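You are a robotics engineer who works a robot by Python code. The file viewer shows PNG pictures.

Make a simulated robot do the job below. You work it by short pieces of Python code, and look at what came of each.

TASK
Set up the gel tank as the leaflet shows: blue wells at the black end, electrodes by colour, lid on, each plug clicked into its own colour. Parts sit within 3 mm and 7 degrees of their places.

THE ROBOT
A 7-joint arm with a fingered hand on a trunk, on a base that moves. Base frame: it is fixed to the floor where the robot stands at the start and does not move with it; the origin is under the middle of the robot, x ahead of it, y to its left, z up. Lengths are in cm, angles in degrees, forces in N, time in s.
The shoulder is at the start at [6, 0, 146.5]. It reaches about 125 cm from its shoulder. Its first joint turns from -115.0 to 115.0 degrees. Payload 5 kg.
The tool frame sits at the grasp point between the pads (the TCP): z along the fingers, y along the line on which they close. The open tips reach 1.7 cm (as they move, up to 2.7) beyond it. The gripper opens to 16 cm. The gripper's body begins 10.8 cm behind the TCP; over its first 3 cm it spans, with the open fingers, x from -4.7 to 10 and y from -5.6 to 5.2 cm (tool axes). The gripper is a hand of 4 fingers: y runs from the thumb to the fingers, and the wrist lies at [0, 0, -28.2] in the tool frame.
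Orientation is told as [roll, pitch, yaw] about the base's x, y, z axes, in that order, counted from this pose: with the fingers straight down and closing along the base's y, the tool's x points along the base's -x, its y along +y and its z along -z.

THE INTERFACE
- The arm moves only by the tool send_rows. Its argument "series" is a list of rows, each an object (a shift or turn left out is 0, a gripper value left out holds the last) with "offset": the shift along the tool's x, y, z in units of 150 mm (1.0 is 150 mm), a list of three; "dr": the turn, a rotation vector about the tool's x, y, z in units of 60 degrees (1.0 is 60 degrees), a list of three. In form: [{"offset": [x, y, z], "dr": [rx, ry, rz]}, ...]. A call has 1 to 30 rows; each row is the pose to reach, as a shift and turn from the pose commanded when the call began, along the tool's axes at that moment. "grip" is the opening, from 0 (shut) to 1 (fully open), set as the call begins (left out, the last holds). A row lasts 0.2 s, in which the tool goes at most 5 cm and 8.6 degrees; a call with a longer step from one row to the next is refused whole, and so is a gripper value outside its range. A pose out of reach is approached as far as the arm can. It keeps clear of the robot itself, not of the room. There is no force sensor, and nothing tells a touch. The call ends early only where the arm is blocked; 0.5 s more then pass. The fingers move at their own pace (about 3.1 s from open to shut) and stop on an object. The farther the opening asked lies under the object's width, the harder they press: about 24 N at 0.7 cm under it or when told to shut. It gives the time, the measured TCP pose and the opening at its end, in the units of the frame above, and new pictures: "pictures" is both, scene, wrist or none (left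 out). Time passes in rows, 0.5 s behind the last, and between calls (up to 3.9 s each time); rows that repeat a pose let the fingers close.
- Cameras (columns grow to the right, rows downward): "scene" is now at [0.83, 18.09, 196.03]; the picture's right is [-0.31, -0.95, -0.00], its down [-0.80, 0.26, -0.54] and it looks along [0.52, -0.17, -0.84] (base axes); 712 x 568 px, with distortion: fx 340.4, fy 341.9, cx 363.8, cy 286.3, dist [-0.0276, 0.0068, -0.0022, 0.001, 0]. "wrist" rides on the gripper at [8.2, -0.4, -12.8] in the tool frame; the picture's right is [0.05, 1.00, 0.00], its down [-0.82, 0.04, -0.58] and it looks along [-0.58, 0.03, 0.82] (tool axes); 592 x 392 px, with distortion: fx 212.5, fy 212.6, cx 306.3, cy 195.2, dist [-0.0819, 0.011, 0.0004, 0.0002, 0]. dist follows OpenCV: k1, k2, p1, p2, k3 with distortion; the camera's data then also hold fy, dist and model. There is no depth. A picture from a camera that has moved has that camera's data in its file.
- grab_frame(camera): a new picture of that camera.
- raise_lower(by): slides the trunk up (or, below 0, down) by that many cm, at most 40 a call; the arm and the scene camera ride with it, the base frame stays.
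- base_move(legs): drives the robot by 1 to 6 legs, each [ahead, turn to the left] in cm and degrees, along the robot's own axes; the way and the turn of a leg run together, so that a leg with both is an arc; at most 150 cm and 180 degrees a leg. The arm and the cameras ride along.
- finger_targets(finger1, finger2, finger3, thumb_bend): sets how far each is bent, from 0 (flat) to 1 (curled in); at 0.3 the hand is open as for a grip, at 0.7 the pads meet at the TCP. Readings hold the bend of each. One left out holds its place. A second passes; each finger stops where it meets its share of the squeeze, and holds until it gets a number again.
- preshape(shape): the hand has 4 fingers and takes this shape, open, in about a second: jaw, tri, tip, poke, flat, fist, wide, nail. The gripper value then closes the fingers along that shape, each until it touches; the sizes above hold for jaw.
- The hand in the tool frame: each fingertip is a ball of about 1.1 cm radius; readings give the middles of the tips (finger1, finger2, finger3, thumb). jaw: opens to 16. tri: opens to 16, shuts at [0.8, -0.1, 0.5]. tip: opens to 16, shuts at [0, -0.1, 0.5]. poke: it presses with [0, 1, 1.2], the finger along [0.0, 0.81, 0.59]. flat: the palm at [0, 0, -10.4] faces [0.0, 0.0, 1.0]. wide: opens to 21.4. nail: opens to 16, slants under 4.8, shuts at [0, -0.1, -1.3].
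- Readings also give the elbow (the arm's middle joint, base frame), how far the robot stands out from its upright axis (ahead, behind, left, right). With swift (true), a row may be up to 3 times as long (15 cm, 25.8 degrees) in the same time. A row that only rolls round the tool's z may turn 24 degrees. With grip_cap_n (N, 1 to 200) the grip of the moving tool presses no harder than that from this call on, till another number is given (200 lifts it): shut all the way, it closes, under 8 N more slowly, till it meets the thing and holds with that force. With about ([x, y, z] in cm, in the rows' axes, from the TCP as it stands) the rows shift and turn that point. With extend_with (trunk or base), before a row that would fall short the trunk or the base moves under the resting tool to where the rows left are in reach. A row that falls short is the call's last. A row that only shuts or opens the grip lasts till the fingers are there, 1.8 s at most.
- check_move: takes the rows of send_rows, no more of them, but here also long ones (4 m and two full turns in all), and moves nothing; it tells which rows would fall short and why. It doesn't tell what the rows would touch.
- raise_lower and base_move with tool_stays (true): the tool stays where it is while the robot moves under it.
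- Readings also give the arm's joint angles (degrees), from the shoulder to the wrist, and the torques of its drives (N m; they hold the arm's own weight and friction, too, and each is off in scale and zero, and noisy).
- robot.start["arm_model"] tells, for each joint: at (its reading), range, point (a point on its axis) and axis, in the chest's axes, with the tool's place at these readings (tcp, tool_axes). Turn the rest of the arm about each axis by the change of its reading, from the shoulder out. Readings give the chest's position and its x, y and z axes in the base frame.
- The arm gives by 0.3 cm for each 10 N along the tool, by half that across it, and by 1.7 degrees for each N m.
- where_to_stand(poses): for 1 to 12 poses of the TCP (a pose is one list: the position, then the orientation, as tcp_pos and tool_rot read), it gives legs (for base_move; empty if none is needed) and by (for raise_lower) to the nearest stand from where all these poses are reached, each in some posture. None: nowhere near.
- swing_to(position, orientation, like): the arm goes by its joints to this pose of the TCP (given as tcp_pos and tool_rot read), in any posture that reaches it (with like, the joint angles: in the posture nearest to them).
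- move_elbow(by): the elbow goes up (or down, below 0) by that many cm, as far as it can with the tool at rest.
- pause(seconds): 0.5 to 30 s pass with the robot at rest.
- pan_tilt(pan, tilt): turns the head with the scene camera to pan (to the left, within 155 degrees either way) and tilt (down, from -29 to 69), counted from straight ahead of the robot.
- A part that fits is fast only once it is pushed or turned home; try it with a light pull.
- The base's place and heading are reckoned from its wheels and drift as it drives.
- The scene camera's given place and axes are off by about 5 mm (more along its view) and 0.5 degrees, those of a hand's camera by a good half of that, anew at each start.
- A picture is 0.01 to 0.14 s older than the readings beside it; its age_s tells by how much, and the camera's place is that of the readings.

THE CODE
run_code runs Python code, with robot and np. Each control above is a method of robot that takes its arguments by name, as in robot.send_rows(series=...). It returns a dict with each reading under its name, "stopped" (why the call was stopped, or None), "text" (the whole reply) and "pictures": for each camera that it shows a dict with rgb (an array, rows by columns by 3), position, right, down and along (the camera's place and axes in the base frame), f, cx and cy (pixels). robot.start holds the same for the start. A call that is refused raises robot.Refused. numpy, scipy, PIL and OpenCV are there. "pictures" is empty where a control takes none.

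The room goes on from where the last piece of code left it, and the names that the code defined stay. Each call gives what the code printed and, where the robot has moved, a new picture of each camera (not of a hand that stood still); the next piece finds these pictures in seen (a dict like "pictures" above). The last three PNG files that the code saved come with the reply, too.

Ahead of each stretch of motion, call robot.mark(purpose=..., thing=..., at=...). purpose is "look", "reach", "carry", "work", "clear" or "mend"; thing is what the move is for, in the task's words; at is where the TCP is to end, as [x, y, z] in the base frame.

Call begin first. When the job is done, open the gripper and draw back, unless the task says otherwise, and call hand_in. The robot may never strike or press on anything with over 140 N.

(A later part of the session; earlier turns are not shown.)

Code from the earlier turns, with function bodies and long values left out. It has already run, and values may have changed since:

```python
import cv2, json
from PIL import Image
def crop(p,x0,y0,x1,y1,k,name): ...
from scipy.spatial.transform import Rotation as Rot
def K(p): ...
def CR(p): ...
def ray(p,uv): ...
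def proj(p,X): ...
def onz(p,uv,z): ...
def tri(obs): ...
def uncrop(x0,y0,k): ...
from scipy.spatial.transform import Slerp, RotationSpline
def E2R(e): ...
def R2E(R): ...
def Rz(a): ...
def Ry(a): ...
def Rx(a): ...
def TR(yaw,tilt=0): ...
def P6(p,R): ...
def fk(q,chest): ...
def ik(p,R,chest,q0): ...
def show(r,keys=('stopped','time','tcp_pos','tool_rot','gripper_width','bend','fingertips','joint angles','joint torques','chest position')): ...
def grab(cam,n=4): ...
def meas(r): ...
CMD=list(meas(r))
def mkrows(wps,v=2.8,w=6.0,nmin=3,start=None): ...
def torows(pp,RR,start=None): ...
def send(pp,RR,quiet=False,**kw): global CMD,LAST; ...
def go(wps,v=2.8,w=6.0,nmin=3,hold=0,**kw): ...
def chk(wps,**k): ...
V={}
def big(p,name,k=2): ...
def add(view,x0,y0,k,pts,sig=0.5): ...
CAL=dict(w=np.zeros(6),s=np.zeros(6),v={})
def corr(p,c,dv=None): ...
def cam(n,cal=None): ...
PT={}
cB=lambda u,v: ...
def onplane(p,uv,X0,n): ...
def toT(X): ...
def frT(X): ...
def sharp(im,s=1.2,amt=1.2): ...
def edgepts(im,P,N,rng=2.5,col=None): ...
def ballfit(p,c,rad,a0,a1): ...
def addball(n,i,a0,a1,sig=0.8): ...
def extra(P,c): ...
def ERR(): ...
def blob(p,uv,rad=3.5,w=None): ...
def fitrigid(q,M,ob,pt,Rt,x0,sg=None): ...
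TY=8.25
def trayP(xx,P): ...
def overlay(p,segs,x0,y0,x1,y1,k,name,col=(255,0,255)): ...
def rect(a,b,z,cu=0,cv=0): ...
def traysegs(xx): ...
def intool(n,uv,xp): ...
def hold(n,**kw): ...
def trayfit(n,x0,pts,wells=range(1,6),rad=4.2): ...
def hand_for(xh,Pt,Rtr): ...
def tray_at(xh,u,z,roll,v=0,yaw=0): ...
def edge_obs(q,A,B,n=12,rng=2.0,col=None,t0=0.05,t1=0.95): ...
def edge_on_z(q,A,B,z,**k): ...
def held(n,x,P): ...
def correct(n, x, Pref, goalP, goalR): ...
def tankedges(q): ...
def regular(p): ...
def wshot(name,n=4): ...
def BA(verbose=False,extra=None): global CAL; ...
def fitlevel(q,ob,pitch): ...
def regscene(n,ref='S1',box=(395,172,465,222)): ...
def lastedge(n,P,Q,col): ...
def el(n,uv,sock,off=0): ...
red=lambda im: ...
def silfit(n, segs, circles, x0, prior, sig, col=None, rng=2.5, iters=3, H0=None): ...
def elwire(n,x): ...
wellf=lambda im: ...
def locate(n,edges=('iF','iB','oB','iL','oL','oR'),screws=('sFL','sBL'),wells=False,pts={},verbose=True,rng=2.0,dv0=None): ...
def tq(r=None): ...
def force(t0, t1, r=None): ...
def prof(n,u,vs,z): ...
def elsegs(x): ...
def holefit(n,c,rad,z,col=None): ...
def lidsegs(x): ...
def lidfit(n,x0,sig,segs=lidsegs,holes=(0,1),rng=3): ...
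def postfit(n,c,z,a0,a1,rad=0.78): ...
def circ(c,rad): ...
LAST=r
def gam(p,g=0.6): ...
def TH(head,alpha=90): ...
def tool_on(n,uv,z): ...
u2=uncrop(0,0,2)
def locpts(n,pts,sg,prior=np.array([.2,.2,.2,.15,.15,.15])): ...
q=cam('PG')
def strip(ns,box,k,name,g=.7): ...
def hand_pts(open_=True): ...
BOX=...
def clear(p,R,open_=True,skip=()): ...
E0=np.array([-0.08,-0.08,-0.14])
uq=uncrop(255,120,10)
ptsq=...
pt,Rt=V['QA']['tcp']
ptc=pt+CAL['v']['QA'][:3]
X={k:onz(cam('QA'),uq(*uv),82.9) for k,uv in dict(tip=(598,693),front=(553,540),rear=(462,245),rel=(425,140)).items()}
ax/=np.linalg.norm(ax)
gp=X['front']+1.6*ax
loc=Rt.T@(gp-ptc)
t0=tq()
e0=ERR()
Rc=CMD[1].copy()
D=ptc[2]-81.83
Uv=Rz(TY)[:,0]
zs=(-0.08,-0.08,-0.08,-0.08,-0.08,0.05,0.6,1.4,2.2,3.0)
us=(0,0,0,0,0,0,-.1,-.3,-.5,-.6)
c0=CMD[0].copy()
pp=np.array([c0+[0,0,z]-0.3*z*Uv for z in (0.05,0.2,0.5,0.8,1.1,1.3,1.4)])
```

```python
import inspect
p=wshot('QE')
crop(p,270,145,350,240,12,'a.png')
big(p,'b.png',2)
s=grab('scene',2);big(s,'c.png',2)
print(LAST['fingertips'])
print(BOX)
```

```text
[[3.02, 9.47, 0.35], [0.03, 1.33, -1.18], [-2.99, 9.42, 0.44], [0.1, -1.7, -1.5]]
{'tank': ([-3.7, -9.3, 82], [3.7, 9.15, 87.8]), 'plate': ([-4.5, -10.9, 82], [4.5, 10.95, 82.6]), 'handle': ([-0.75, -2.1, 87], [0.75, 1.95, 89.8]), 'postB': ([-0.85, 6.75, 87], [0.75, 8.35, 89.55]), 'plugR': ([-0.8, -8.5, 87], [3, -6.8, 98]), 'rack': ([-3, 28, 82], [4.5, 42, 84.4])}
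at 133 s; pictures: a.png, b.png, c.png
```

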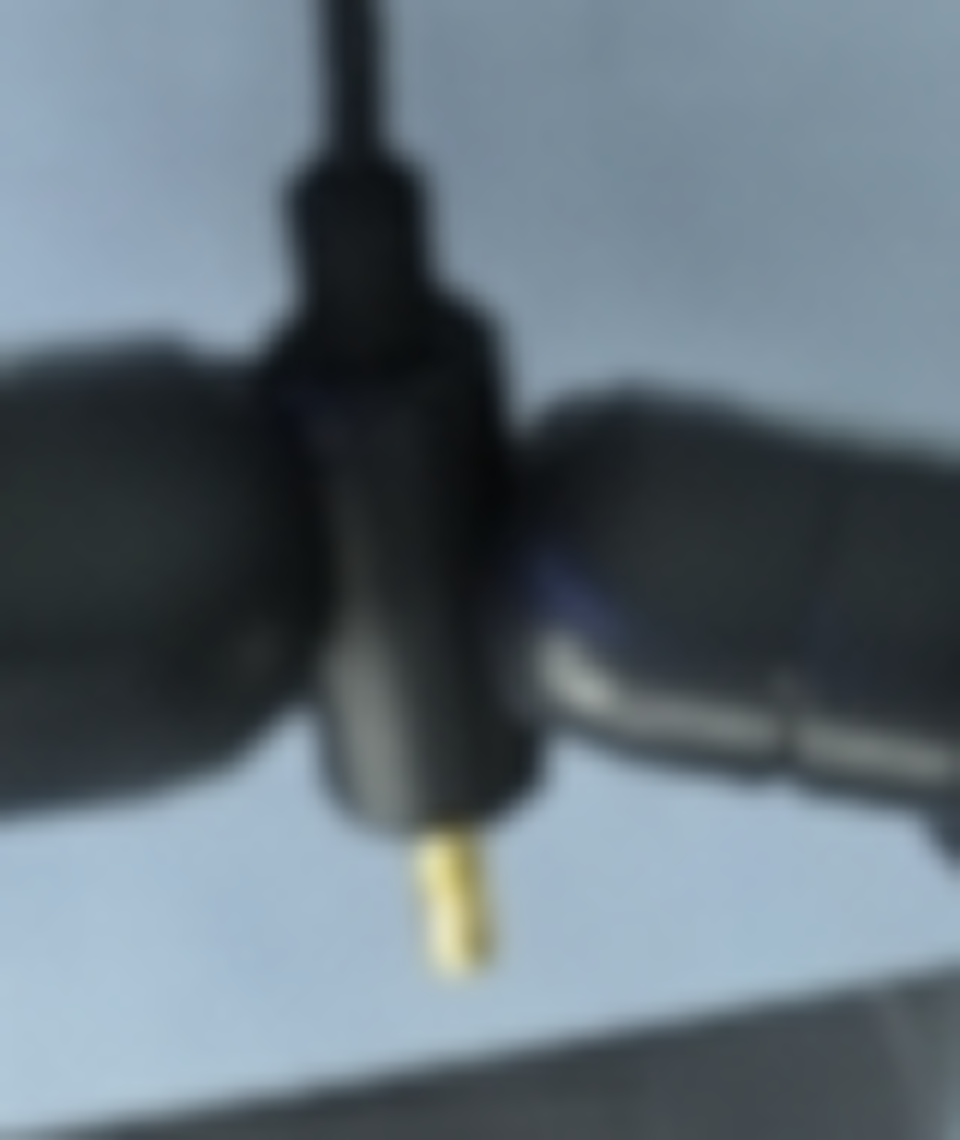

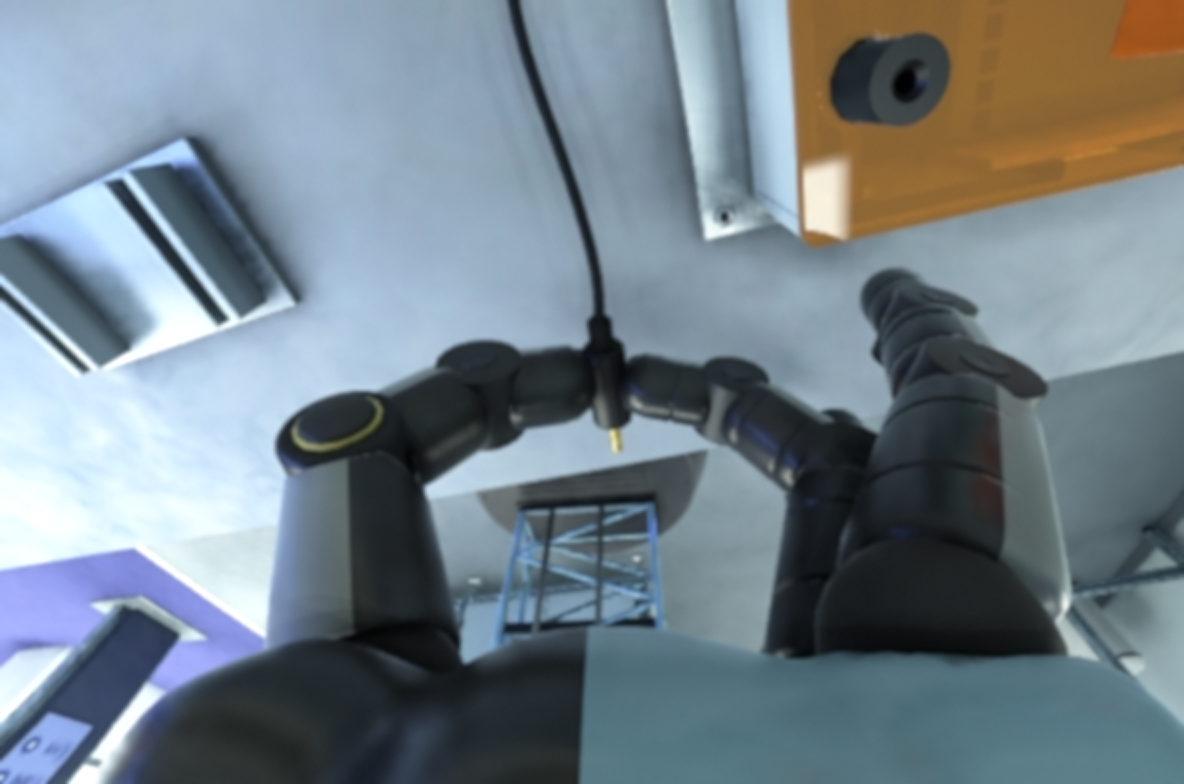

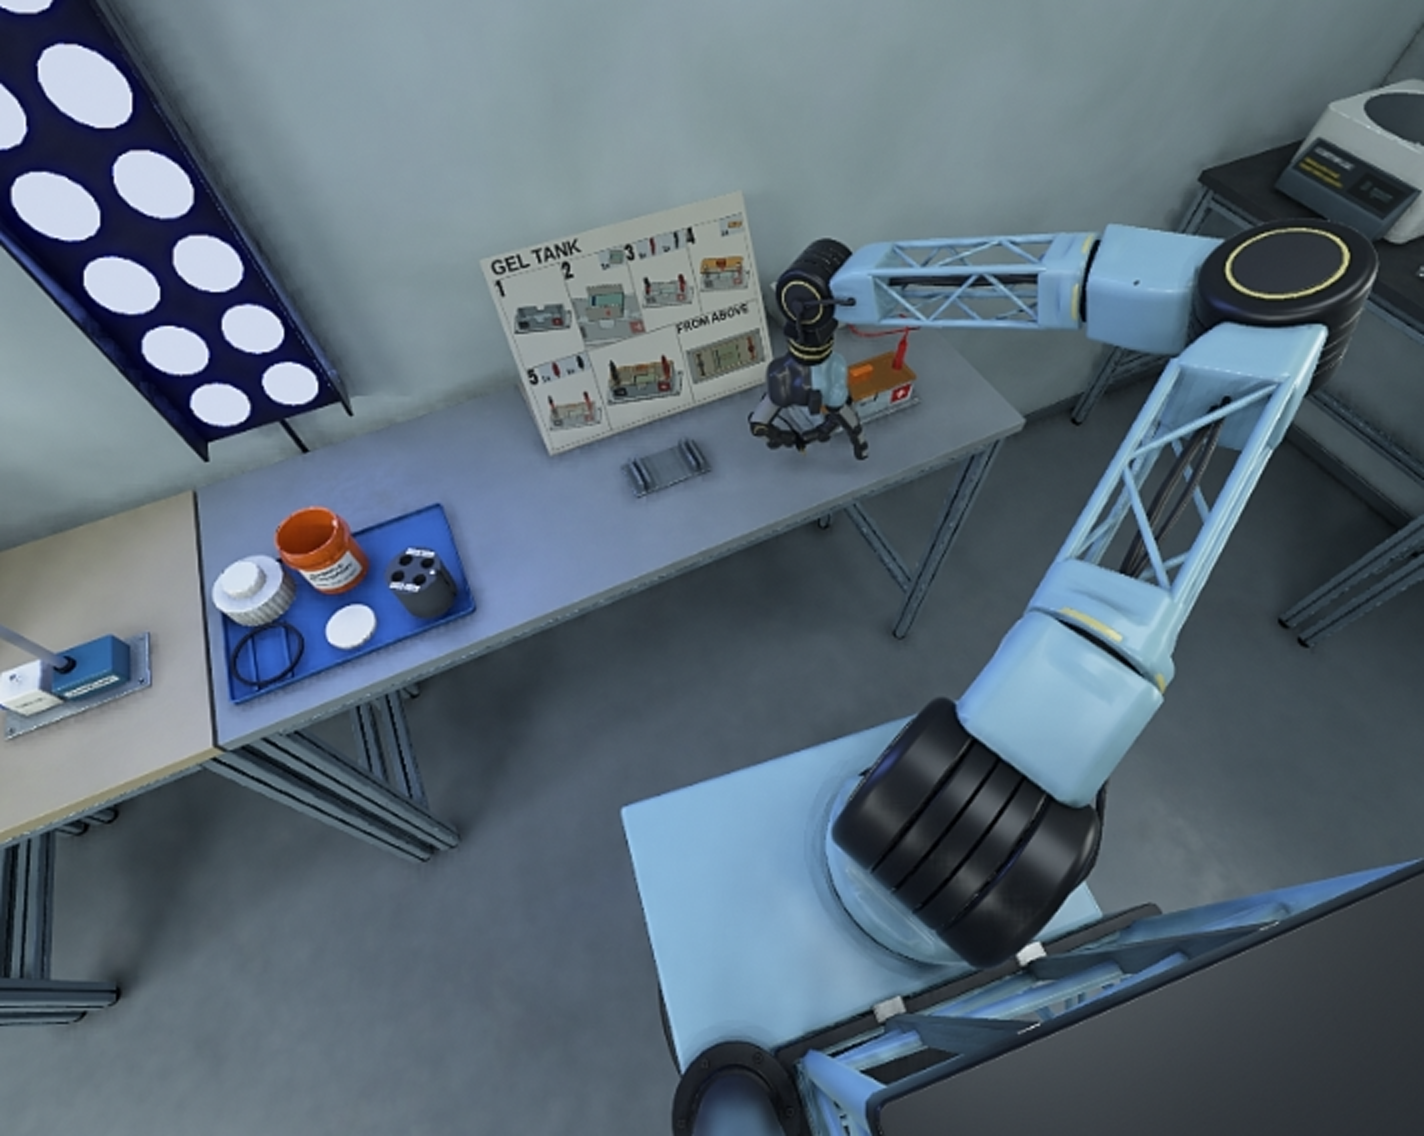

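```python
uc=uncrop(270,145,12)
tipB=tool_on('QE',uc(462,975),-1.05);relB=tool_on('QE',uc(355,175),-1.05)
print(tipB,relB,np.linalg.norm(tipB-relB))
ax=(relB-tipB)/np.linalg.norm(relB-tipB);sk=np.degrees(np.arctan2(ax[1],ax[0]));print('skew',sk)
strip(['PC','PD','PE','PF','QD','QE'],(280,145,335,240),6,'a.png')
for H in (-80,-70,-60,-50,-40,-20,0):
    R=TH(H,90)@Rz(-sk)
    tgt=frT([-0.04,7.52,89.5-1.6])
    p=tgt-R@tipB
    print(H,np.round(R@ax,3),np.round(p,1),clear(p,R,False,skip=('postB',)))
```

```text
[-3.29  0.37 -1.05] [ 2.25 -0.5  -1.05] 5.60958164984331
skew -8.995439418606551
-80 [ 0. -0.  1.] [ 76.9 -22.3  91.2] {'tank': (1.47, 43), 'plate': (3.85, 31), 'handle': (4.6, 36), 'plugR': (12.65, 18), 'rack': (2.1, 83), 'table': 3.3}
-70 [ 0. -0.  1.] [ 77.1 -22.3  91.2] {'tank': (1.49, 43), 'plate': (4.11, 31), 'handle': (4.36, 37), 'plugR': (11.09, 18), 'rack': (3.61, 82), 'table': 3.3}
-60 [ 0. -0.  1.] [ 77.3 -22.2  91.2] {'tank': (1.48, 43), 'plate': (3.81, 18), 'handle': (4.01, 38), 'plugR': (9.5, 18), 'rack': (5.65, 82), 'table': 3.3}
-50 [ 0. -0.  1.] [ 77.4 -22.1  91.2] {'tank': (1.18, 18), 'plate': (3.32, 18), 'handle': (3.5, 40), 'plugR': (7.89, 0), 'rack': (8.18, 82), 'table': 3.3}
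-40 [ 0. -0.  1.] [ 77.5 -21.9  91.2] {'tank': (-0.11, 18), 'plate': (3.05, 19), 'handle': (2.85, 18), 'plugR': (6.19, 0), 'rack': (9.71, 72), 'table': 3.3}
-20 [ 0. -0.  1.] [ 77.7 -21.6  91.2] {'tank': (-1.38, 22), 'plate': (2.85, 23), 'handle': (-0.1, 18), 'plugR': (3.53, 0), 'rack': (13.24, 72), 'table': 3.3}
0 [0. 0. 1.] [ 77.8 -21.3  91.2] {'tank': (-1.54, 27), 'plate': (2.85, 23), 'handle': (-1.23, 22), 'plugR': (3.27, 0), 'rack': (15.0, 65), 'table': 3.3}
at 133 s; pictures: a.png
```

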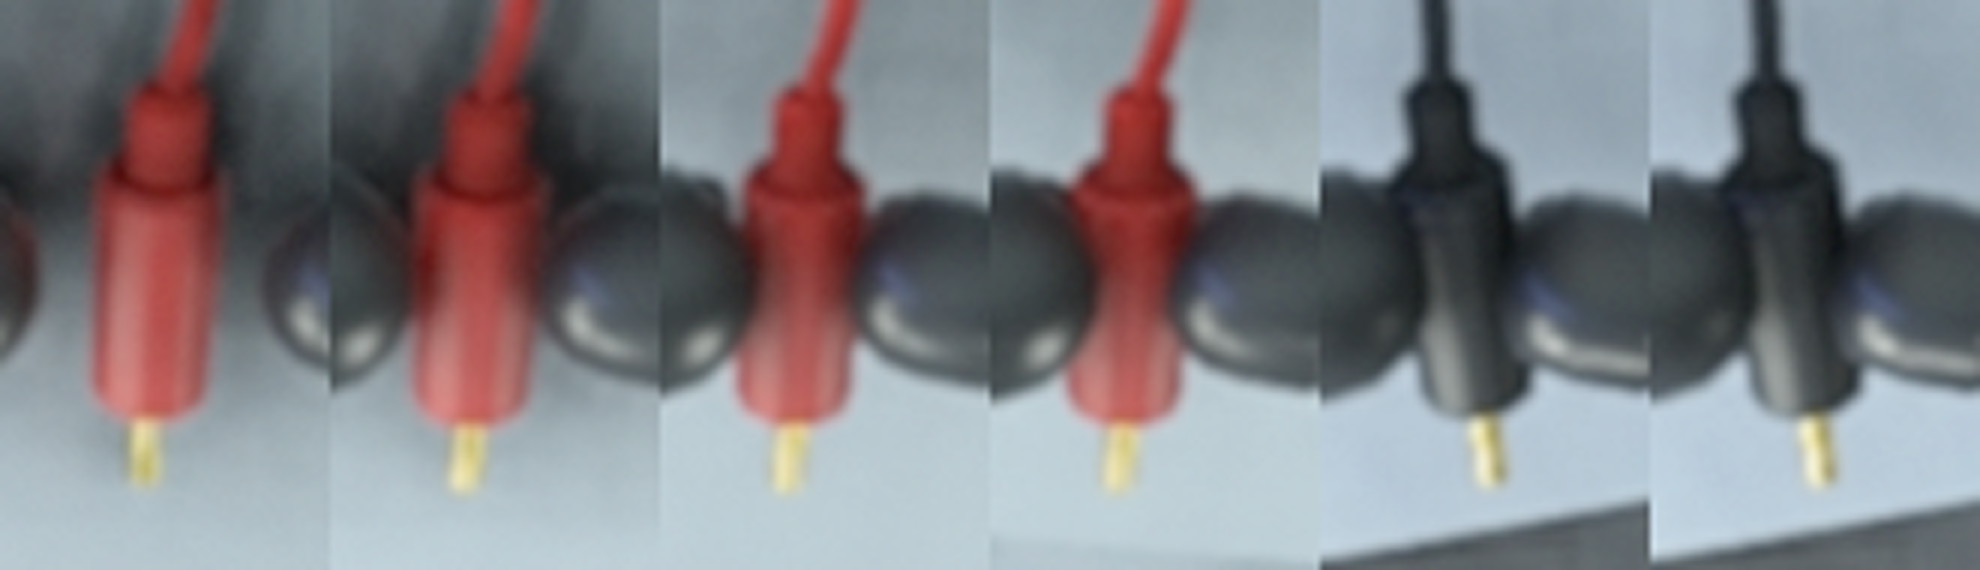

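```python
H=-60
RB=TH(H,90)@Rz(-sk)
sockB=PT['sB'].copy();sockB[2]=89.5
hov=sockB+[0,0,1.5]-RB@tipB-E0
p0,R0_=CMD
sl=Slerp([0,1],Rot.from_matrix([R0_,RB]))
print('angle',np.degrees(Rot.from_matrix(R0_.T@RB).magnitude()),hov)
wp=[(p0+[0,0.3,4.0],sl(0.06).as_matrix()),(np.array([70.5,-15.0,95.0]),sl(0.35).as_matrix()),(np.array([74.0,-18.5,97.5]),sl(0.75).as_matrix()),(hov+[-0.3,0.3,1.6],sl(0.98).as_matrix()),(hov,RB)]
pp,RR=mkrows(wp,v=2.2,w=5.5)
for p_,R_ in zip(pp,RR):
    c=clear(p_,R_,False);print(np.round(p_,1),np.round(toT(p_+R_@tipB),1),{k:(v[0] if isinstance(v,tuple) else v) for k,v in c.items()})
chk(wp,v=2.2,w=5.5)
```

```text
angle 100.87760045907447 [ 77.34 -22.09  94.44]
[ 69.  -14.3  87. ] [-10.   16.1  88. ] {'tank': 1.62, 'plate': 3.48, 'handle': 5.81, 'postB': 4.12, 'plugR': 12.62, 'rack': 8.6, 'table': 3.28}
[ 69.  -14.2  88.6] [-9.9 16.4 89.5] {'tank': 2.11, 'plate': 5.19, 'handle': 6.06, 'postB': 4.61, 'plugR': 12.79, 'rack': 9.38, 'table': 4.92}
[ 69.  -14.1  90.3] [-10.   16.5  91.1] {'tank': 3.13, 'plate': 7.11, 'handle': 6.3, 'postB': 5.21, 'plugR': 12.96, 'rack': 10.3, 'table': 6.61}
[ 69.  -14.1  91.4] [-9.9 16.6 92. ] {'tank': 4.37, 'plate': 8.62, 'handle': 6.8, 'postB': 5.85, 'plugR': 13.08, 'rack': 10.98, 'table': 7.67}
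[ 69.2 -14.2  92.4] [-9.7 16.6 92.7] {'tank': 5.55, 'plate': 9.95, 'handle': 7.39, 'postB': 6.6, 'plugR': 13.13, 'rack': 11.63, 'table': 8.55}
[ 69.5 -14.4  93.2] [-9.5 16.6 93.2] {'tank': 6.6, 'plate': 11.11, 'handle': 8.0, 'postB': 7.36, 'plugR': 13.12, 'rack': 12.22, 'table': 9.27}
[ 69.8 -14.6  93.9] [-9.1 16.4 93.6] {'tank': 7.54, 'plate': 12.12, 'handle': 8.6, 'postB': 8.08, 'plugR': 13.08, 'rack': 12.76, 'table': 9.84}
[ 70.1 -14.8  94.5] [-8.8 16.3 93.9] {'tank': 8.36, 'plate': 12.53, 'handle': 9.17, 'postB': 8.75, 'plugR': 13.04, 'rack': 13.25, 'table': 10.28}
[ 70.5 -15.   95. ] [-8.4 16.1 94.2] {'tank': 8.95, 'plate': 12.72, 'handle': 9.71, 'postB': 9.27, 'plugR': 13.04, 'rack': 13.69, 'table': 10.61}
[ 70.8 -15.2  95.4] [-8.  15.9 94.4] {'tank': 9.14, 'plate': 12.86, 'handle': 10.24, 'postB': 9.31, 'plugR': 13.04, 'rack': 14.11, 'table': 10.88}
[ 71.2 -15.5  95.8] [-7.5 15.5 94.5] {'tank': 9.29, 'plate': 12.97, 'handle': 10.72, 'postB': 9.32, 'plugR': 13.01, 'rack': 14.54, 'table': 11.12}
[ 71.5 -15.9  96.3] [-7.1 15.2 94.7] {'tank': 9.4, 'plate': 13.02, 'handle': 11.16, 'postB': 9.28, 'plugR': 12.95, 'rack': 14.93, 'table': 11.32}
[ 71.9 -16.3  96.6] [-6.6 14.7 94.8] {'tank': 9.48, 'plate': 13.02, 'handle': 11.53, 'postB': 9.21, 'plugR': 12.88, 'rack': 15.26, 'table': 11.47}
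[ 72.4 -16.8  97. ] [-6.  14.2 94.9] {'tank': 9.35, 'plate': 12.95, 'handle': 11.65, 'postB': 9.08, 'plugR': 12.78, 'rack': 15.53, 'table': 11.56}
[ 72.8 -17.3  97.2] [-5.5 13.6 95. ] {'tank': 9.11, 'plate': 12.8, 'handle': 11.24, 'postB': 8.9, 'plugR': 12.64, 'rack': 15.77, 'table': 11.57}
[ 73.3 -17.8  97.4] [-4.8 13.  95. ] {'tank': 8.79, 'plate': 12.56, 'handle': 10.74, 'postB': 8.67, 'plugR': 12.48, 'rack': 15.78, 'table': 11.5}
[ 73.8 -18.3  97.5] [-4.2 12.4 94.9] {'tank': 8.37, 'plate': 12.22, 'handle': 10.17, 'postB': 8.36, 'plugR': 12.27, 'rack': 14.98, 'table': 11.32}
[ 74.4 -18.9  97.5] [-3.5 11.7 94.7] {'tank': 7.84, 'plate': 11.75, 'handle': 9.49, 'postB': 7.95, 'plugR': 11.96, 'rack': 14.13, 'table': 11.04}
[ 75.  -19.6  97.3] [-2.7 10.8 94.4] {'tank': 7.13, 'plate': 11.14, 'handle': 8.61, 'postB': 7.41, 'plugR': 11.44, 'rack': 13.27, 'table': 10.63}
[ 75.7 -20.4  97.1] [-1.9  9.8 94. ] {'tank': 6.29, 'plate': 10.39, 'handle': 7.64, 'postB': 6.81, 'plugR': 10.83, 'rack': 12.45, 'table': 10.08}
[ 76.4 -21.1  96.7] [-1.1  8.9 93.5] {'tank': 5.35, 'plate': 9.53, 'handle': 6.69, 'postB': 6.17, 'plugR': 10.26, 'rack': 11.69, 'table': 9.41}
[ 77.  -21.7  96.1] [-0.4  8.1 92.9] {'tank': 4.37, 'plate': 8.59, 'handle': 5.85, 'postB': 5.39, 'plugR': 9.91, 'rack': 10.12, 'table': 8.48}
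[ 77.3 -22.   95. ] [-0.   7.7 91.7] {'tank': 3.3, 'plate': 7.31, 'handle': 5.29, 'postB': 4.15, 'plugR': 9.62, 'rack': 8.55, 'table': 7.16}
[ 77.3 -22.1  94.4] [ 0.1  7.6 91.1] {'tank': 2.88, 'plate': 6.72, 'handle': 5.16, 'postB': 3.57, 'plugR': 9.5, 'rack': 7.92, 'table': 6.54}
24 every row is in reach
fingertips at the last pose, as now bent (base frame): [[69.8, -28.6, 95.8], [75.5, -22.0, 94.1], [70.5, -28.0, 89.9], [77.7, -19.9, 94.6]]
at 133 s; pictures: scene, wrist
```

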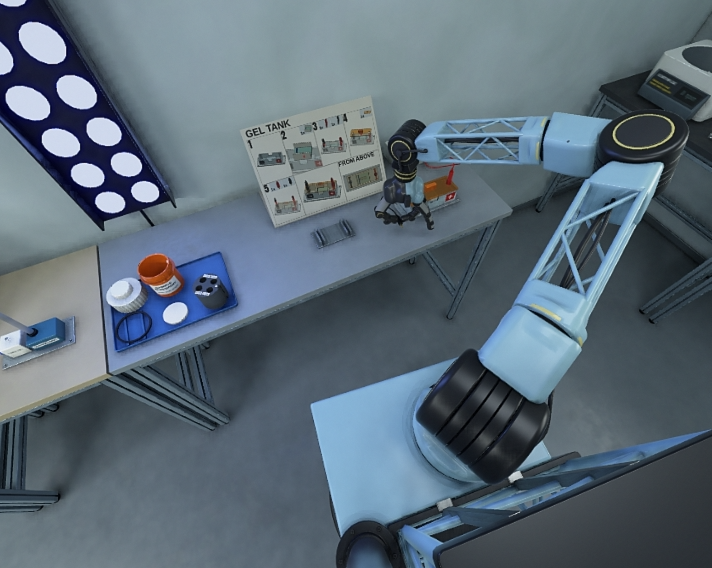

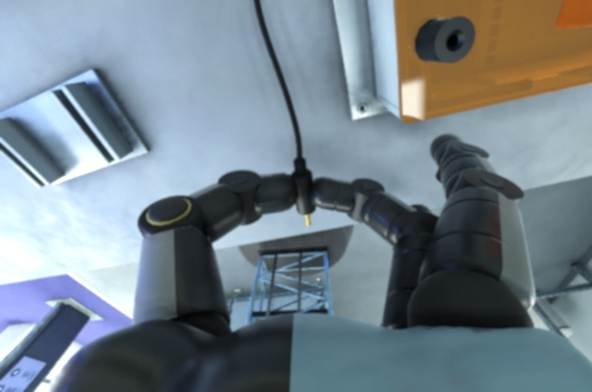

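```python
wp=[(p0+[0,0.3,3.8],sl(0.06).as_matrix()),(np.array([70.5,-15.0,94.0]),sl(0.35).as_matrix()),(np.array([74.0,-18.5,96.4]),sl(0.75).as_matrix()),(hov+[-0.3,0.3,1.2],sl(0.98).as_matrix()),(hov,RB)]
robot.mark(purpose='carry',thing='black plug',at=[float(x) for x in hov])
r=go(wp,v=2.2,w=5.5)
p=wshot('QF')
crop(p,250,130,370,280,8,'a.png');big(p,'b.png',2)
s=grab('scene',3);crop(s,370,130,490,240,8,'c.png')
t_h=tq()
```

```text
{'stopped': None, 'time': 138.7, 'tcp_pos': [77.18, -22.17, 94.28], 'tool_rot': [-89.6, 80.9, 38.6], 'gripper_width': 0.71, 'bend': [0.27, 0.74, 0.27, 0.87], 'fingertips': [[3.02, 9.47, 0.35], [0.03, 1.33, -1.18], [-2.99, 9.42, 0.44], [0.1, -1.7, -1.5]], 'joint angles': [42.4, 76.5, 49.6, 116.2, 17.9, -113.6, 55.9], 'joint torques': [-1.29, -53.99, 12.04, -0.86, -1.99, -0.83, -0.6], 'chest position': [-0.01, -0.04, 116.61]}
err [-0.16 -0.08 -0.16] [ 0.11 -0.04 -0.05] rows 24
at 139 s; pictures: scene, wrist, a.png, b.png, c.png
```

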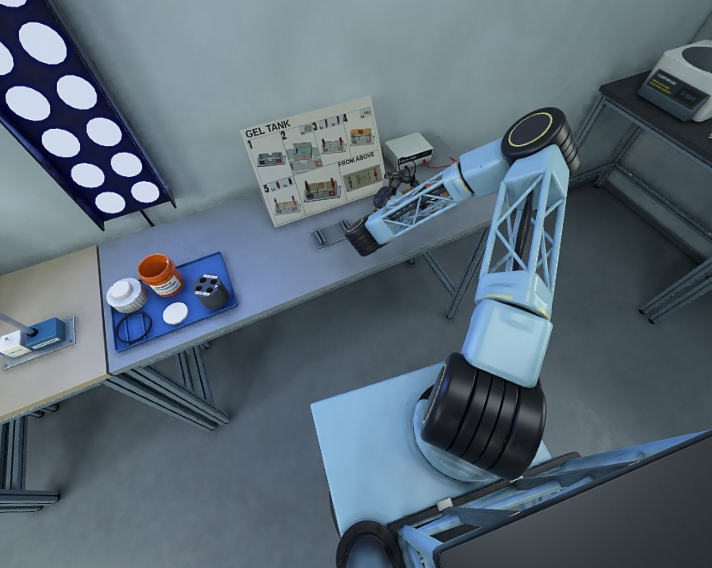

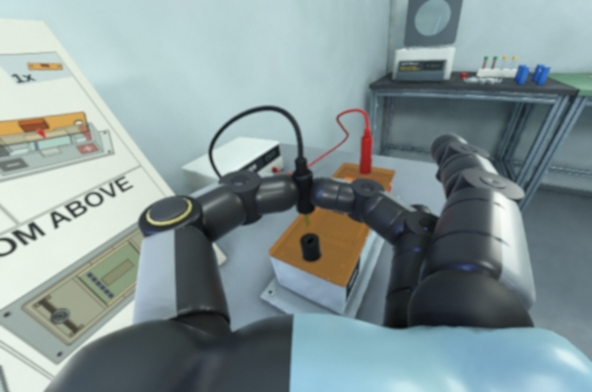

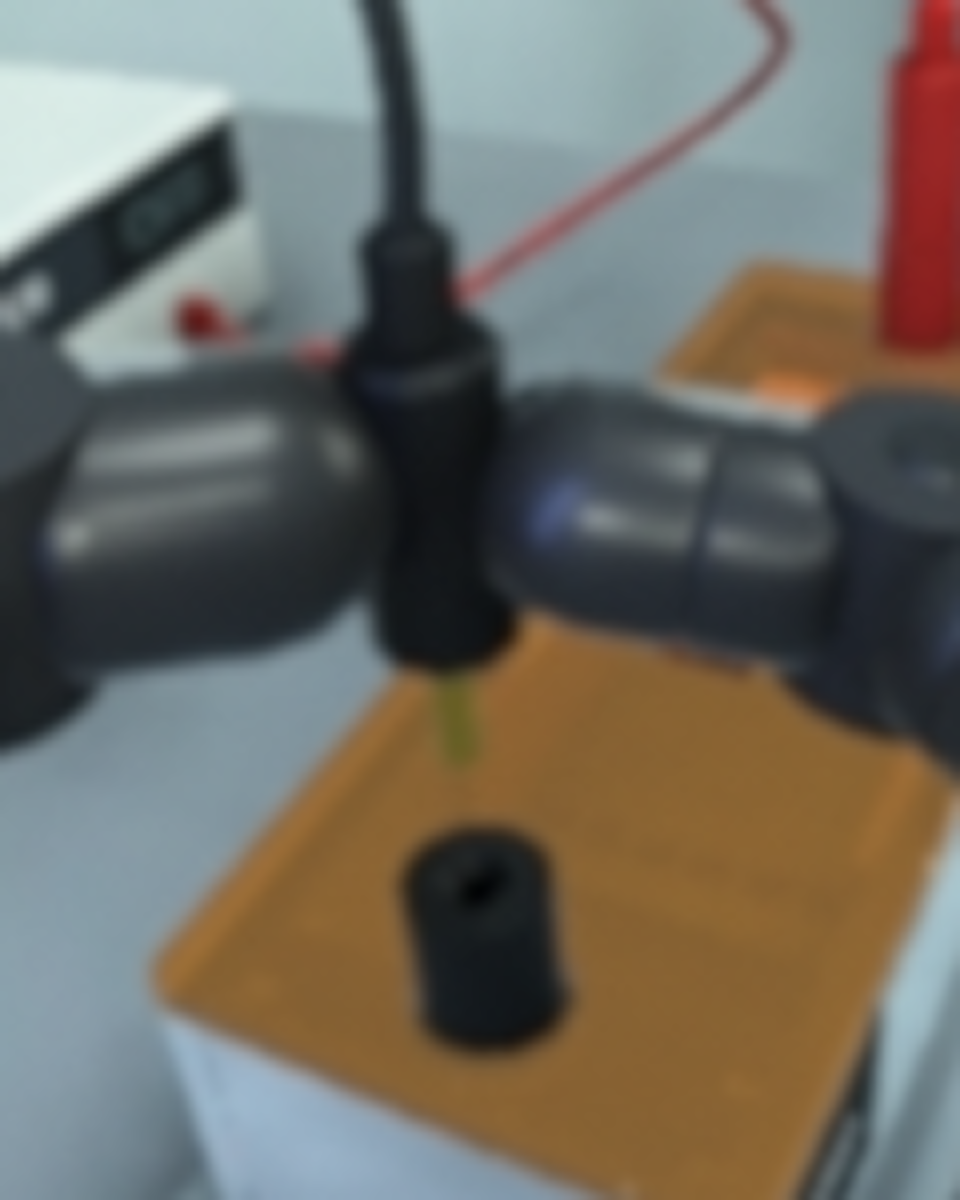

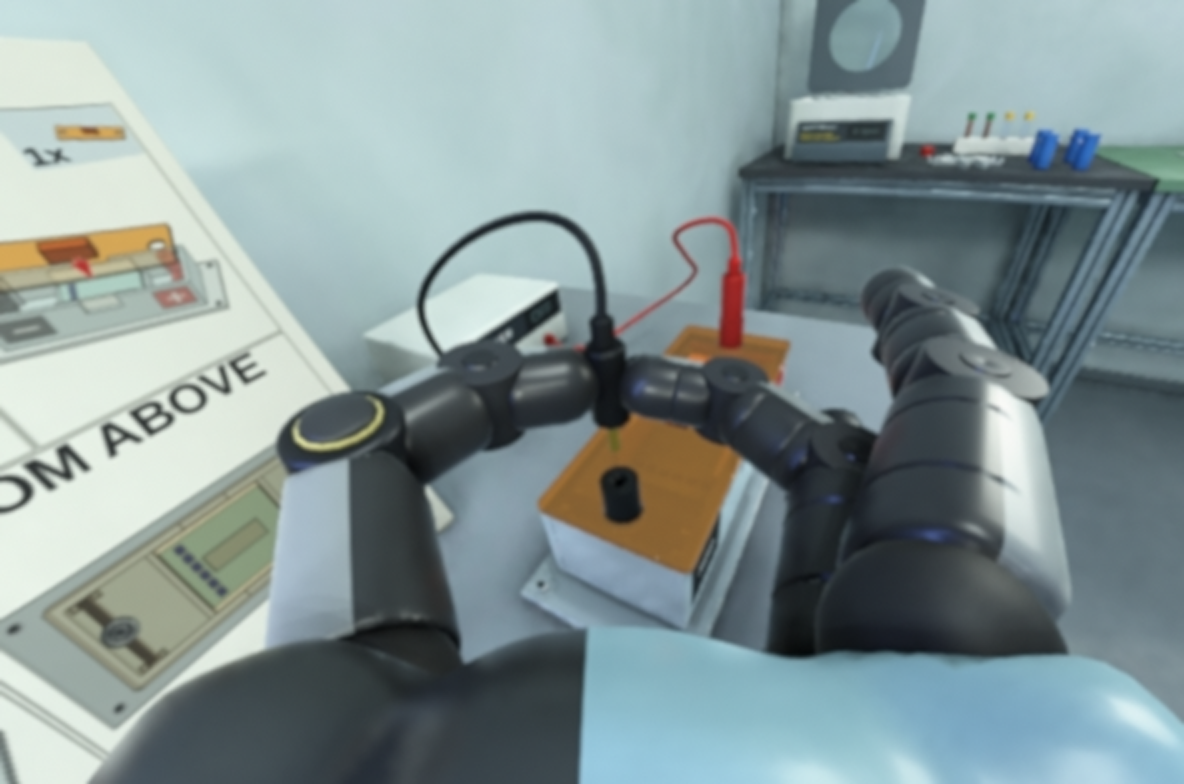

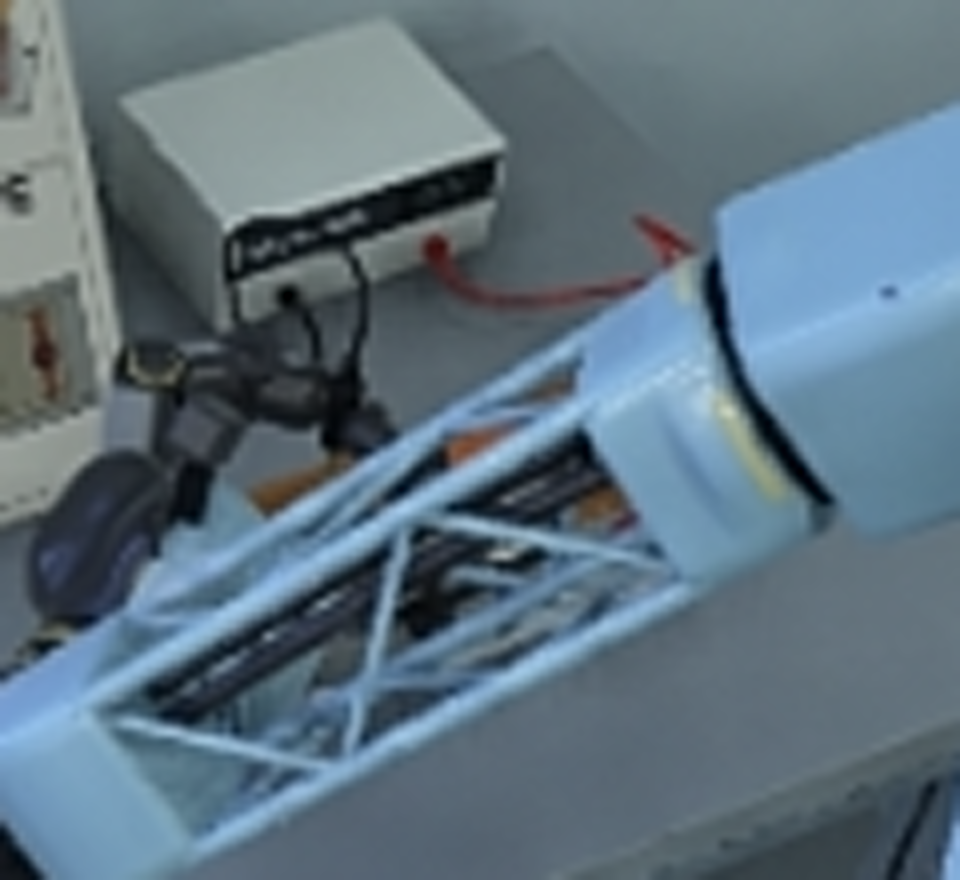

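```python
print([ (j['range']) for j in robot.start['arm_model']['joints']] if 'joints' in robot.start['arm_model'] else robot.start['arm_model'])
p=V['QF']
crop(p,270,145,350,265,10,'a.png')
crop(gam(p['rgb'],0.55) if True else p,290,205,330,265,20,'b.png')
q=corr(p,CAL['w'])
for k in ['sB','sR','sFL','sBL','sFR','sBR','labB','labR','psuR','psuB','pFL','pBL','rFL','rBL','rFR','rBR']:
    print(k,np.round(proj(q,PT[k])[0],1))
crop(p,250,150,410,320,6,'c.png')
```

```text
{'at': [57.23, 46.94, 9.09, 118.54, -24.35, 16.27, -117.52], 'range': [[-112.0, 112.0], [-18.0, 155.0], [-147.0, 147.0], [2.0, 147.0], [-164.0, 164.0], [-115.0, 115.0], [-172.0, 172.0]], 'point': [[5.99, 0.02, -9.99], [5.99, 0.02, 0.01], [11.91, -9.18, 10.23], [27.88, -32.72, 30.98], [34.07, -37.96, 17.93], [41.86, -42.02, -12.15], [41.86, -42.02, -19.15]], 'axis': [[0.0001, -0.0001, -1.0], [0.8409, 0.5412, 0.0], [0.3954, -0.6143, 0.6829], [0.7719, 0.6252, 0.1154], [0.2485, -0.1296, -0.9599], [0.462, 0.8869, -0.0001], [0.0, -0.0001, -1.0]], 'slides': [False, False, False, False, False, False, False], 'tcp': [41.86, -42.02, -40.32], 'tool_axes': [[-1.0, 0.0, 0.0], [0.0, 1.0, -0.0001], [0.0, -0.0001, -1.0]]}
Traceback (most recent call last):
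  File "code96", line 4, in <module>
    crop(gam(p['rgb'],0.55) if True else p,290,205,330,265,20,'b.png')
         ~~~^^^^^^^^^^^^^^^
  File "code71", line 2, in gam
    def gam(p,g=0.6): return np.clip((p['rgb']/255.)**g*255,0,255).astype(np.uint8)
                                      ~^^^^^^^
IndexError: only integers, slices (`:`), ellipsis (`...`), numpy.newaxis (`None`) and integer or boolean arrays are valid indices
at 139 s; pictures: a.png
```

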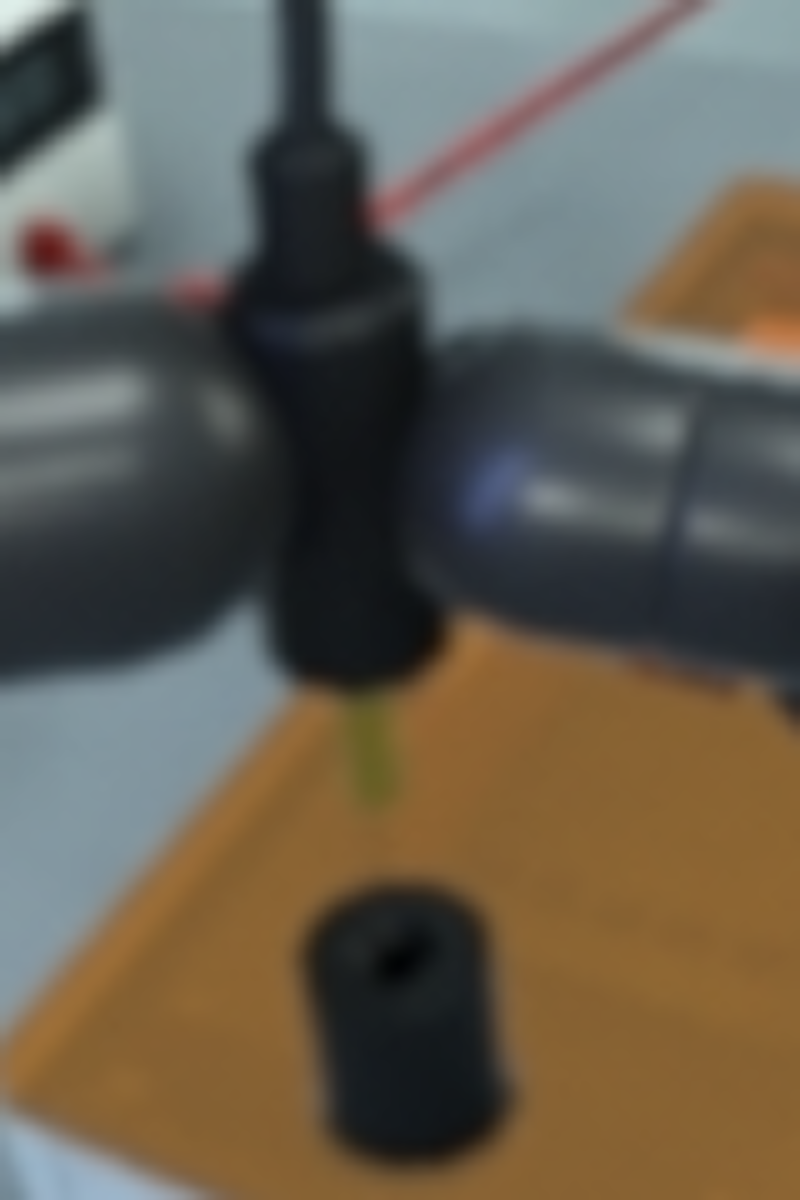

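```python
p=V['QF']
crop(gam(p,0.55),290,205,330,265,20,'b.png')
q=corr(p,CAL['w'])
im=cv2.resize(p['rgb'][120:330,240:420],None,fx=6,fy=6,interpolation=cv2.INTER_CUBIC).copy()
for k in ['sB','sR','sFL','sBL','sFR','sBR','labB','labR','psuR','psuB','pFL','pBL','rFL','rBL','rFR','rBR']:
    uv=proj(q,PT[k])[0];print(k,np.round(uv,1))
    x,y=(uv[0]-240+.5)*6-.5,(uv[1]-120+.5)*6-.5
    cv2.circle(im,(int(x),int(y)),3,(0,255,0),-1);cv2.putText(im,k,(int(x)+5,int(y)),0,0.5,(255,255,0),1)
Image.fromarray(im).save('c.png')
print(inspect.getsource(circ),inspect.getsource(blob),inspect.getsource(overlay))
```

```text
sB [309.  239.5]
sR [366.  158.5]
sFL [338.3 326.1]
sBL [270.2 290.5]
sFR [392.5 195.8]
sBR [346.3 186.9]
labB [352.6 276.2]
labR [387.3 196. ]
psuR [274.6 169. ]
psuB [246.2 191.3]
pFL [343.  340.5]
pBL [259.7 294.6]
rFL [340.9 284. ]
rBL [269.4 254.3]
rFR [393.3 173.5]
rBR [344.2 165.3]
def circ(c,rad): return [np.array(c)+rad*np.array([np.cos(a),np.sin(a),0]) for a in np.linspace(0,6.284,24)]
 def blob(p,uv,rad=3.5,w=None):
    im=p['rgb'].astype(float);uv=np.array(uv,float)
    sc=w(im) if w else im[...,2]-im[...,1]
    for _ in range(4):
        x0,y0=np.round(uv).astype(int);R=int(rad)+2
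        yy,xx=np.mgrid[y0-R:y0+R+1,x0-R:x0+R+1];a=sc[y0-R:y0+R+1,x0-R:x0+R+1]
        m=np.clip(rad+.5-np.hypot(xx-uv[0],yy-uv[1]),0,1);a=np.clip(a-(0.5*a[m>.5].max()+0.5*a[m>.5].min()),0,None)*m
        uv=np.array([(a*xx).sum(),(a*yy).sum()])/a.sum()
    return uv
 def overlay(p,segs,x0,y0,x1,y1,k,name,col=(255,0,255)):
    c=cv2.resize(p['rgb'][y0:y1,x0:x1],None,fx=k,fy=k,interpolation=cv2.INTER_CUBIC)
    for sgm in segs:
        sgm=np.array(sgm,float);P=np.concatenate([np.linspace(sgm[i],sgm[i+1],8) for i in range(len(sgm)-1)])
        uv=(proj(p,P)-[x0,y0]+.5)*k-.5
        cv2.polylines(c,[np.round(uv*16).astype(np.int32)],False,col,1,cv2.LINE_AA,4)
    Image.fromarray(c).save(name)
at 139 s; pictures: b.png, c.png
```

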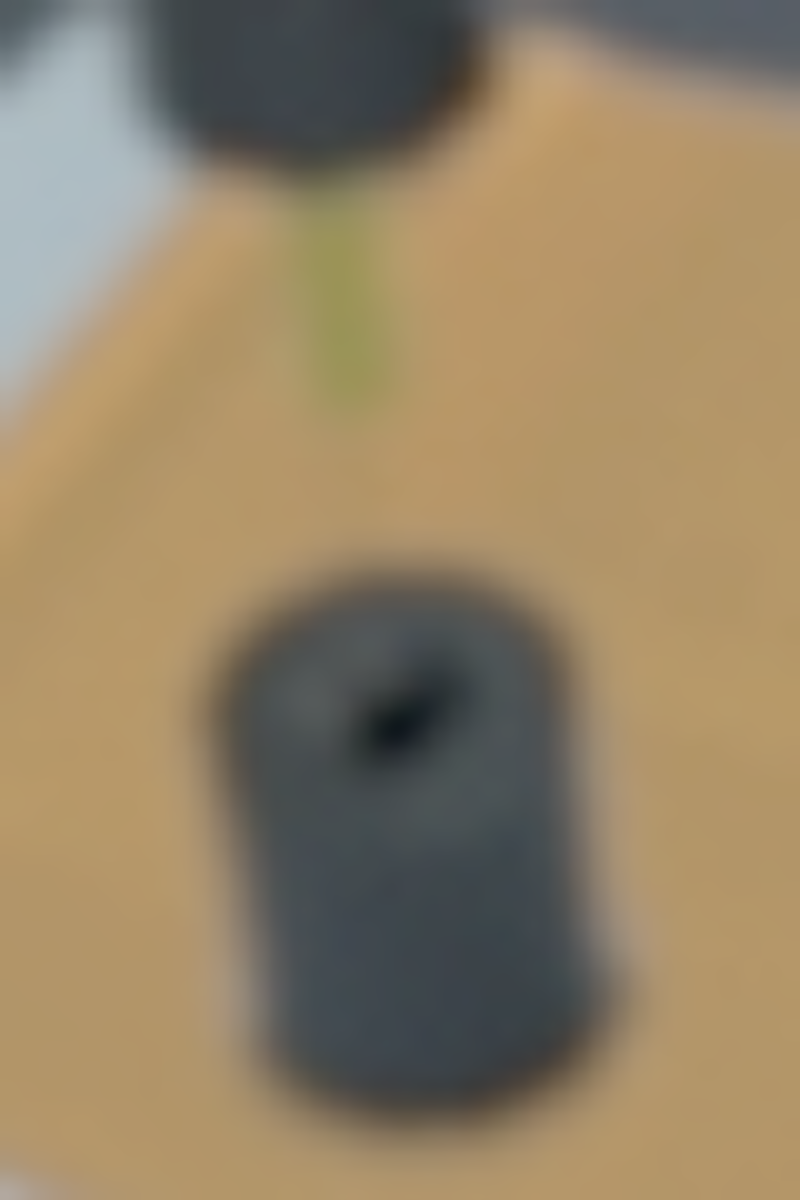

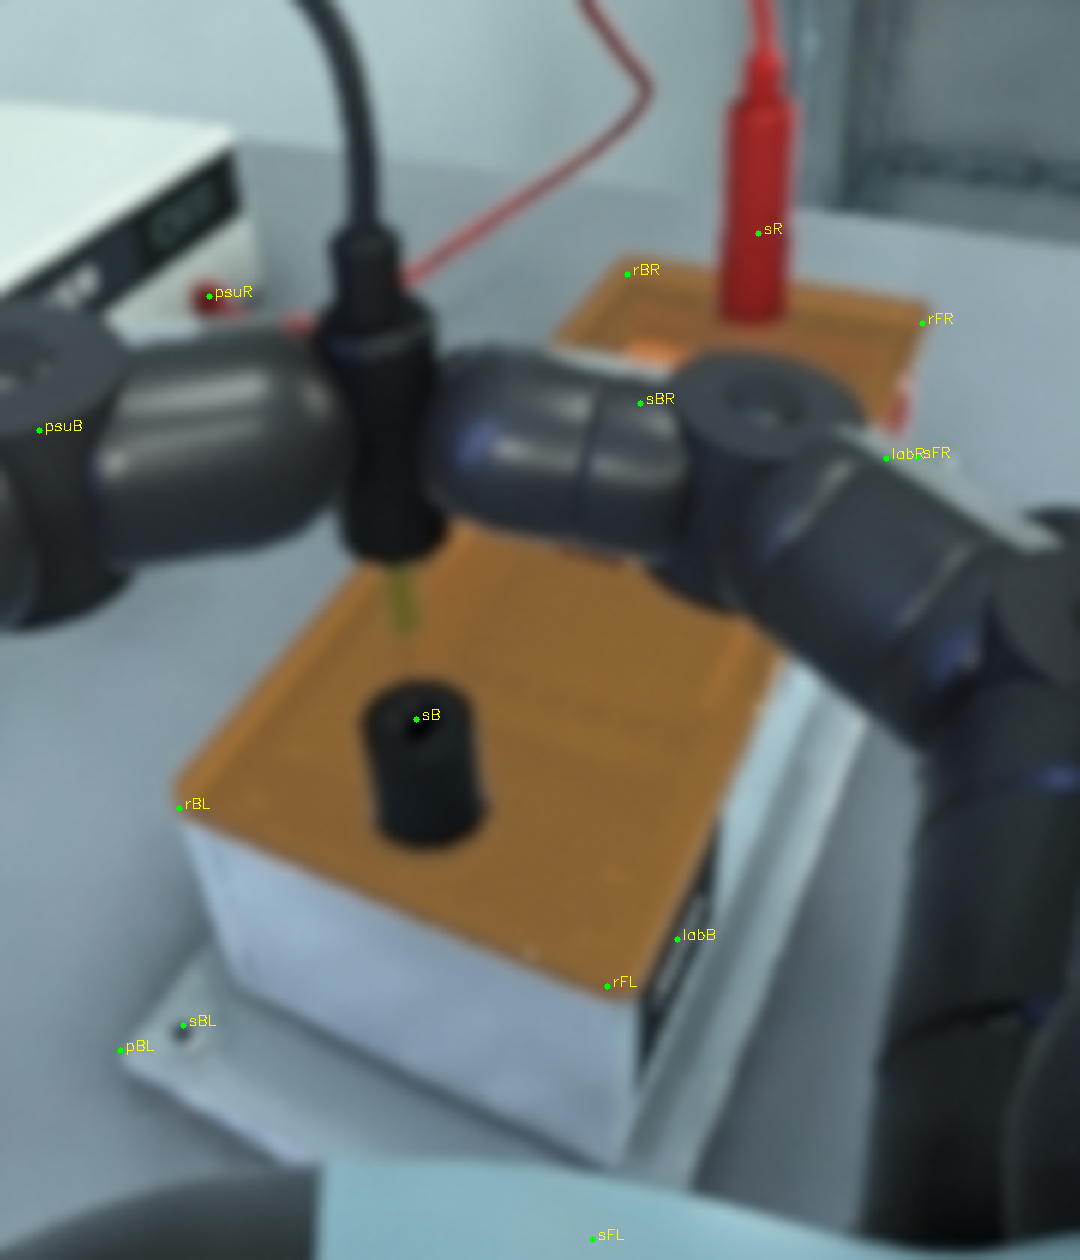

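```python
ub=uncrop(290,205,20);uc6=uncrop(240,120,6);ua=uncrop(270,145,10)
pts={'sB':ub(395,708),'sBL':uc6(183,1033),'psuR':uc6(207,299),'sR':uc6(757,238),'labB':uc6(680,945)}
locpts('QF',pts,{'sB':.3,'sBL':.6,'psuR':.8,'sR':1.5,'labB':1.2})
tipB=tool_on('QF',ub(352,398),-1.05);relB=tool_on('QF',ua(305,160),-1.05)
print(tipB,relB,np.linalg.norm(tipB-relB))
Z6=np.zeros(6)
T=held('QF',Z6,tipB);Rl=held('QF',Z6,relB)
print('tip',toT(T),'rel',toT(Rl),'sock',toT(PT['sB']))
q=cam('QF')
for z in (89.3,89.4,89.5,89.6):
    S=onz(q,ub(395,708),z);print(z,toT(S), 'tool-frame offset',CMD[1].T@(S-T))
# red reference
for n in ['PG','PH','PI']:
    print(n,V[n]['tcp'][0],CAL['v'].get(n))
c=CMD[0].copy()
print(robot.check_move(series=torows(np.array([c+[0,0,-d] for d in (1,2,3,4)]),np.array([CMD[1]]*4)))['text'])
print(LAST['elbow'] if 'elbow' in LAST else LAST.keys())
```

```text
QF dv [ 0.07 -0.06 -0.03 -0.05 -0.03 -0.06] sd [0.07 0.07 0.1 ] res [-0.17  0.39  0.14 -0.85  0.48 -0.24  0.28 -0.4   0.04 -0.19]
[-3.15  0.29 -1.05] [ 2.16 -0.44 -1.05] 5.360419296870806
tip [-0.03  7.5  91.09] rel [-0.12  7.45 96.45] sock [-0.04  7.53 89.4 ]
89.3 [ 0.01  7.44 89.3 ] tool-frame offset [-1.77  0.27  0.07]
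89.4 [-0.04  7.52 89.4 ] tool-frame offset [-1.67  0.27 -0.02]
89.5 [-0.09  7.59 89.5 ] tool-frame offset [-1.57  0.26 -0.12]
89.6 [-0.15  7.67 89.6 ] tool-frame offset [-1.47  0.25 -0.21]
PG [ 79.95 -36.2   94.33] [ 0.08  0.04 -0.01  0.06  0.07 -0.02]
PH [ 80.11 -36.31  92.26] None
PI [ 79.92 -36.33  91.34] None
every row is in reach
fingertips at the last pose, as now bent (base frame): [[69.8, -28.6, 91.8], [75.5, -22.0, 90.1], [70.5, -28.0, 85.9], [77.7, -19.9, 90.6]]
[44.69, -30.67, 125.4]
at 139 s; pictures: scene, wrist
```

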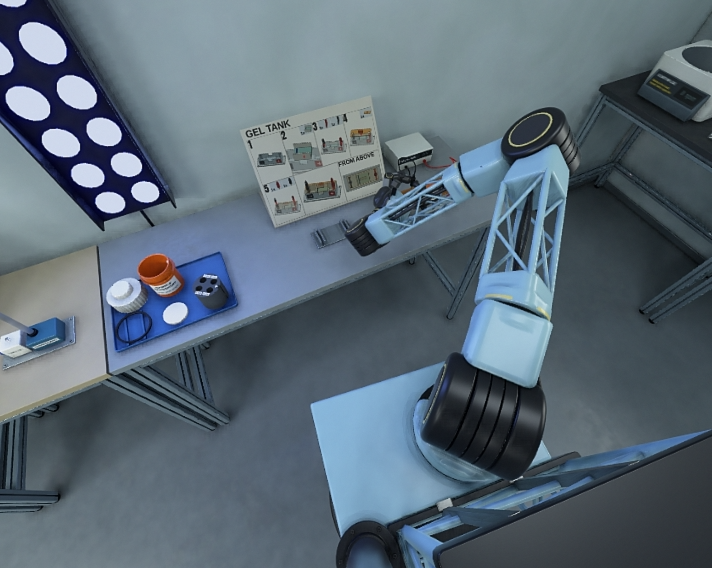

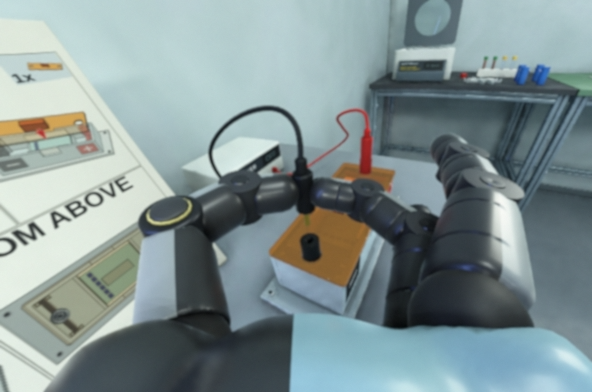

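```python
tipB=np.array([-3.25,0.30,-1.05])
d=frT([-0.06,7.55,0])-frT([-0.03,7.50,0]);d[2]=0
c1=CMD[0]+d+[0,0,-2.05]
robot.mark(purpose='carry',thing='black plug',at=[float(x) for x in c1])
r=go([(c1,RB)],v=0.55,nmin=5)
t_1=tq();print('force',force(t_h,t_1))
p=wshot('QG')
strip(['QF','QG'],(280,145,340,265),9,'a.png')
crop(gam(p,0.55),285,195,335,255,16,'b.png')
```

```text
{'stopped': None, 'time': 140.1, 'tcp_pos': [77.29, -22.05, 92.46], 'tool_rot': [-89.5, 81.0, 38.9], 'gripper_width': 0.71, 'bend': [0.27, 0.74, 0.27, 0.87], 'fingertips': [[3.02, 9.47, 0.35], [0.03, 1.33, -1.18], [-2.99, 9.42, 0.44], [0.1, -1.7, -1.5]], 'joint angles': [41.7, 78.1, 48.4, 115.0, 17.1, -113.8, 56.7], 'joint torques': [-0.1, -52.71, 11.5, 0.23, -1.82, -0.64, -0.42], 'chest position': [-0.03, -0.03, 116.61]}
err [-0.01 -0.01  0.07] [0.06 0.05 0.16] rows 6
force [0.57 0.15 1.31]
at 140 s; pictures: scene, wrist, a.png, b.png
```

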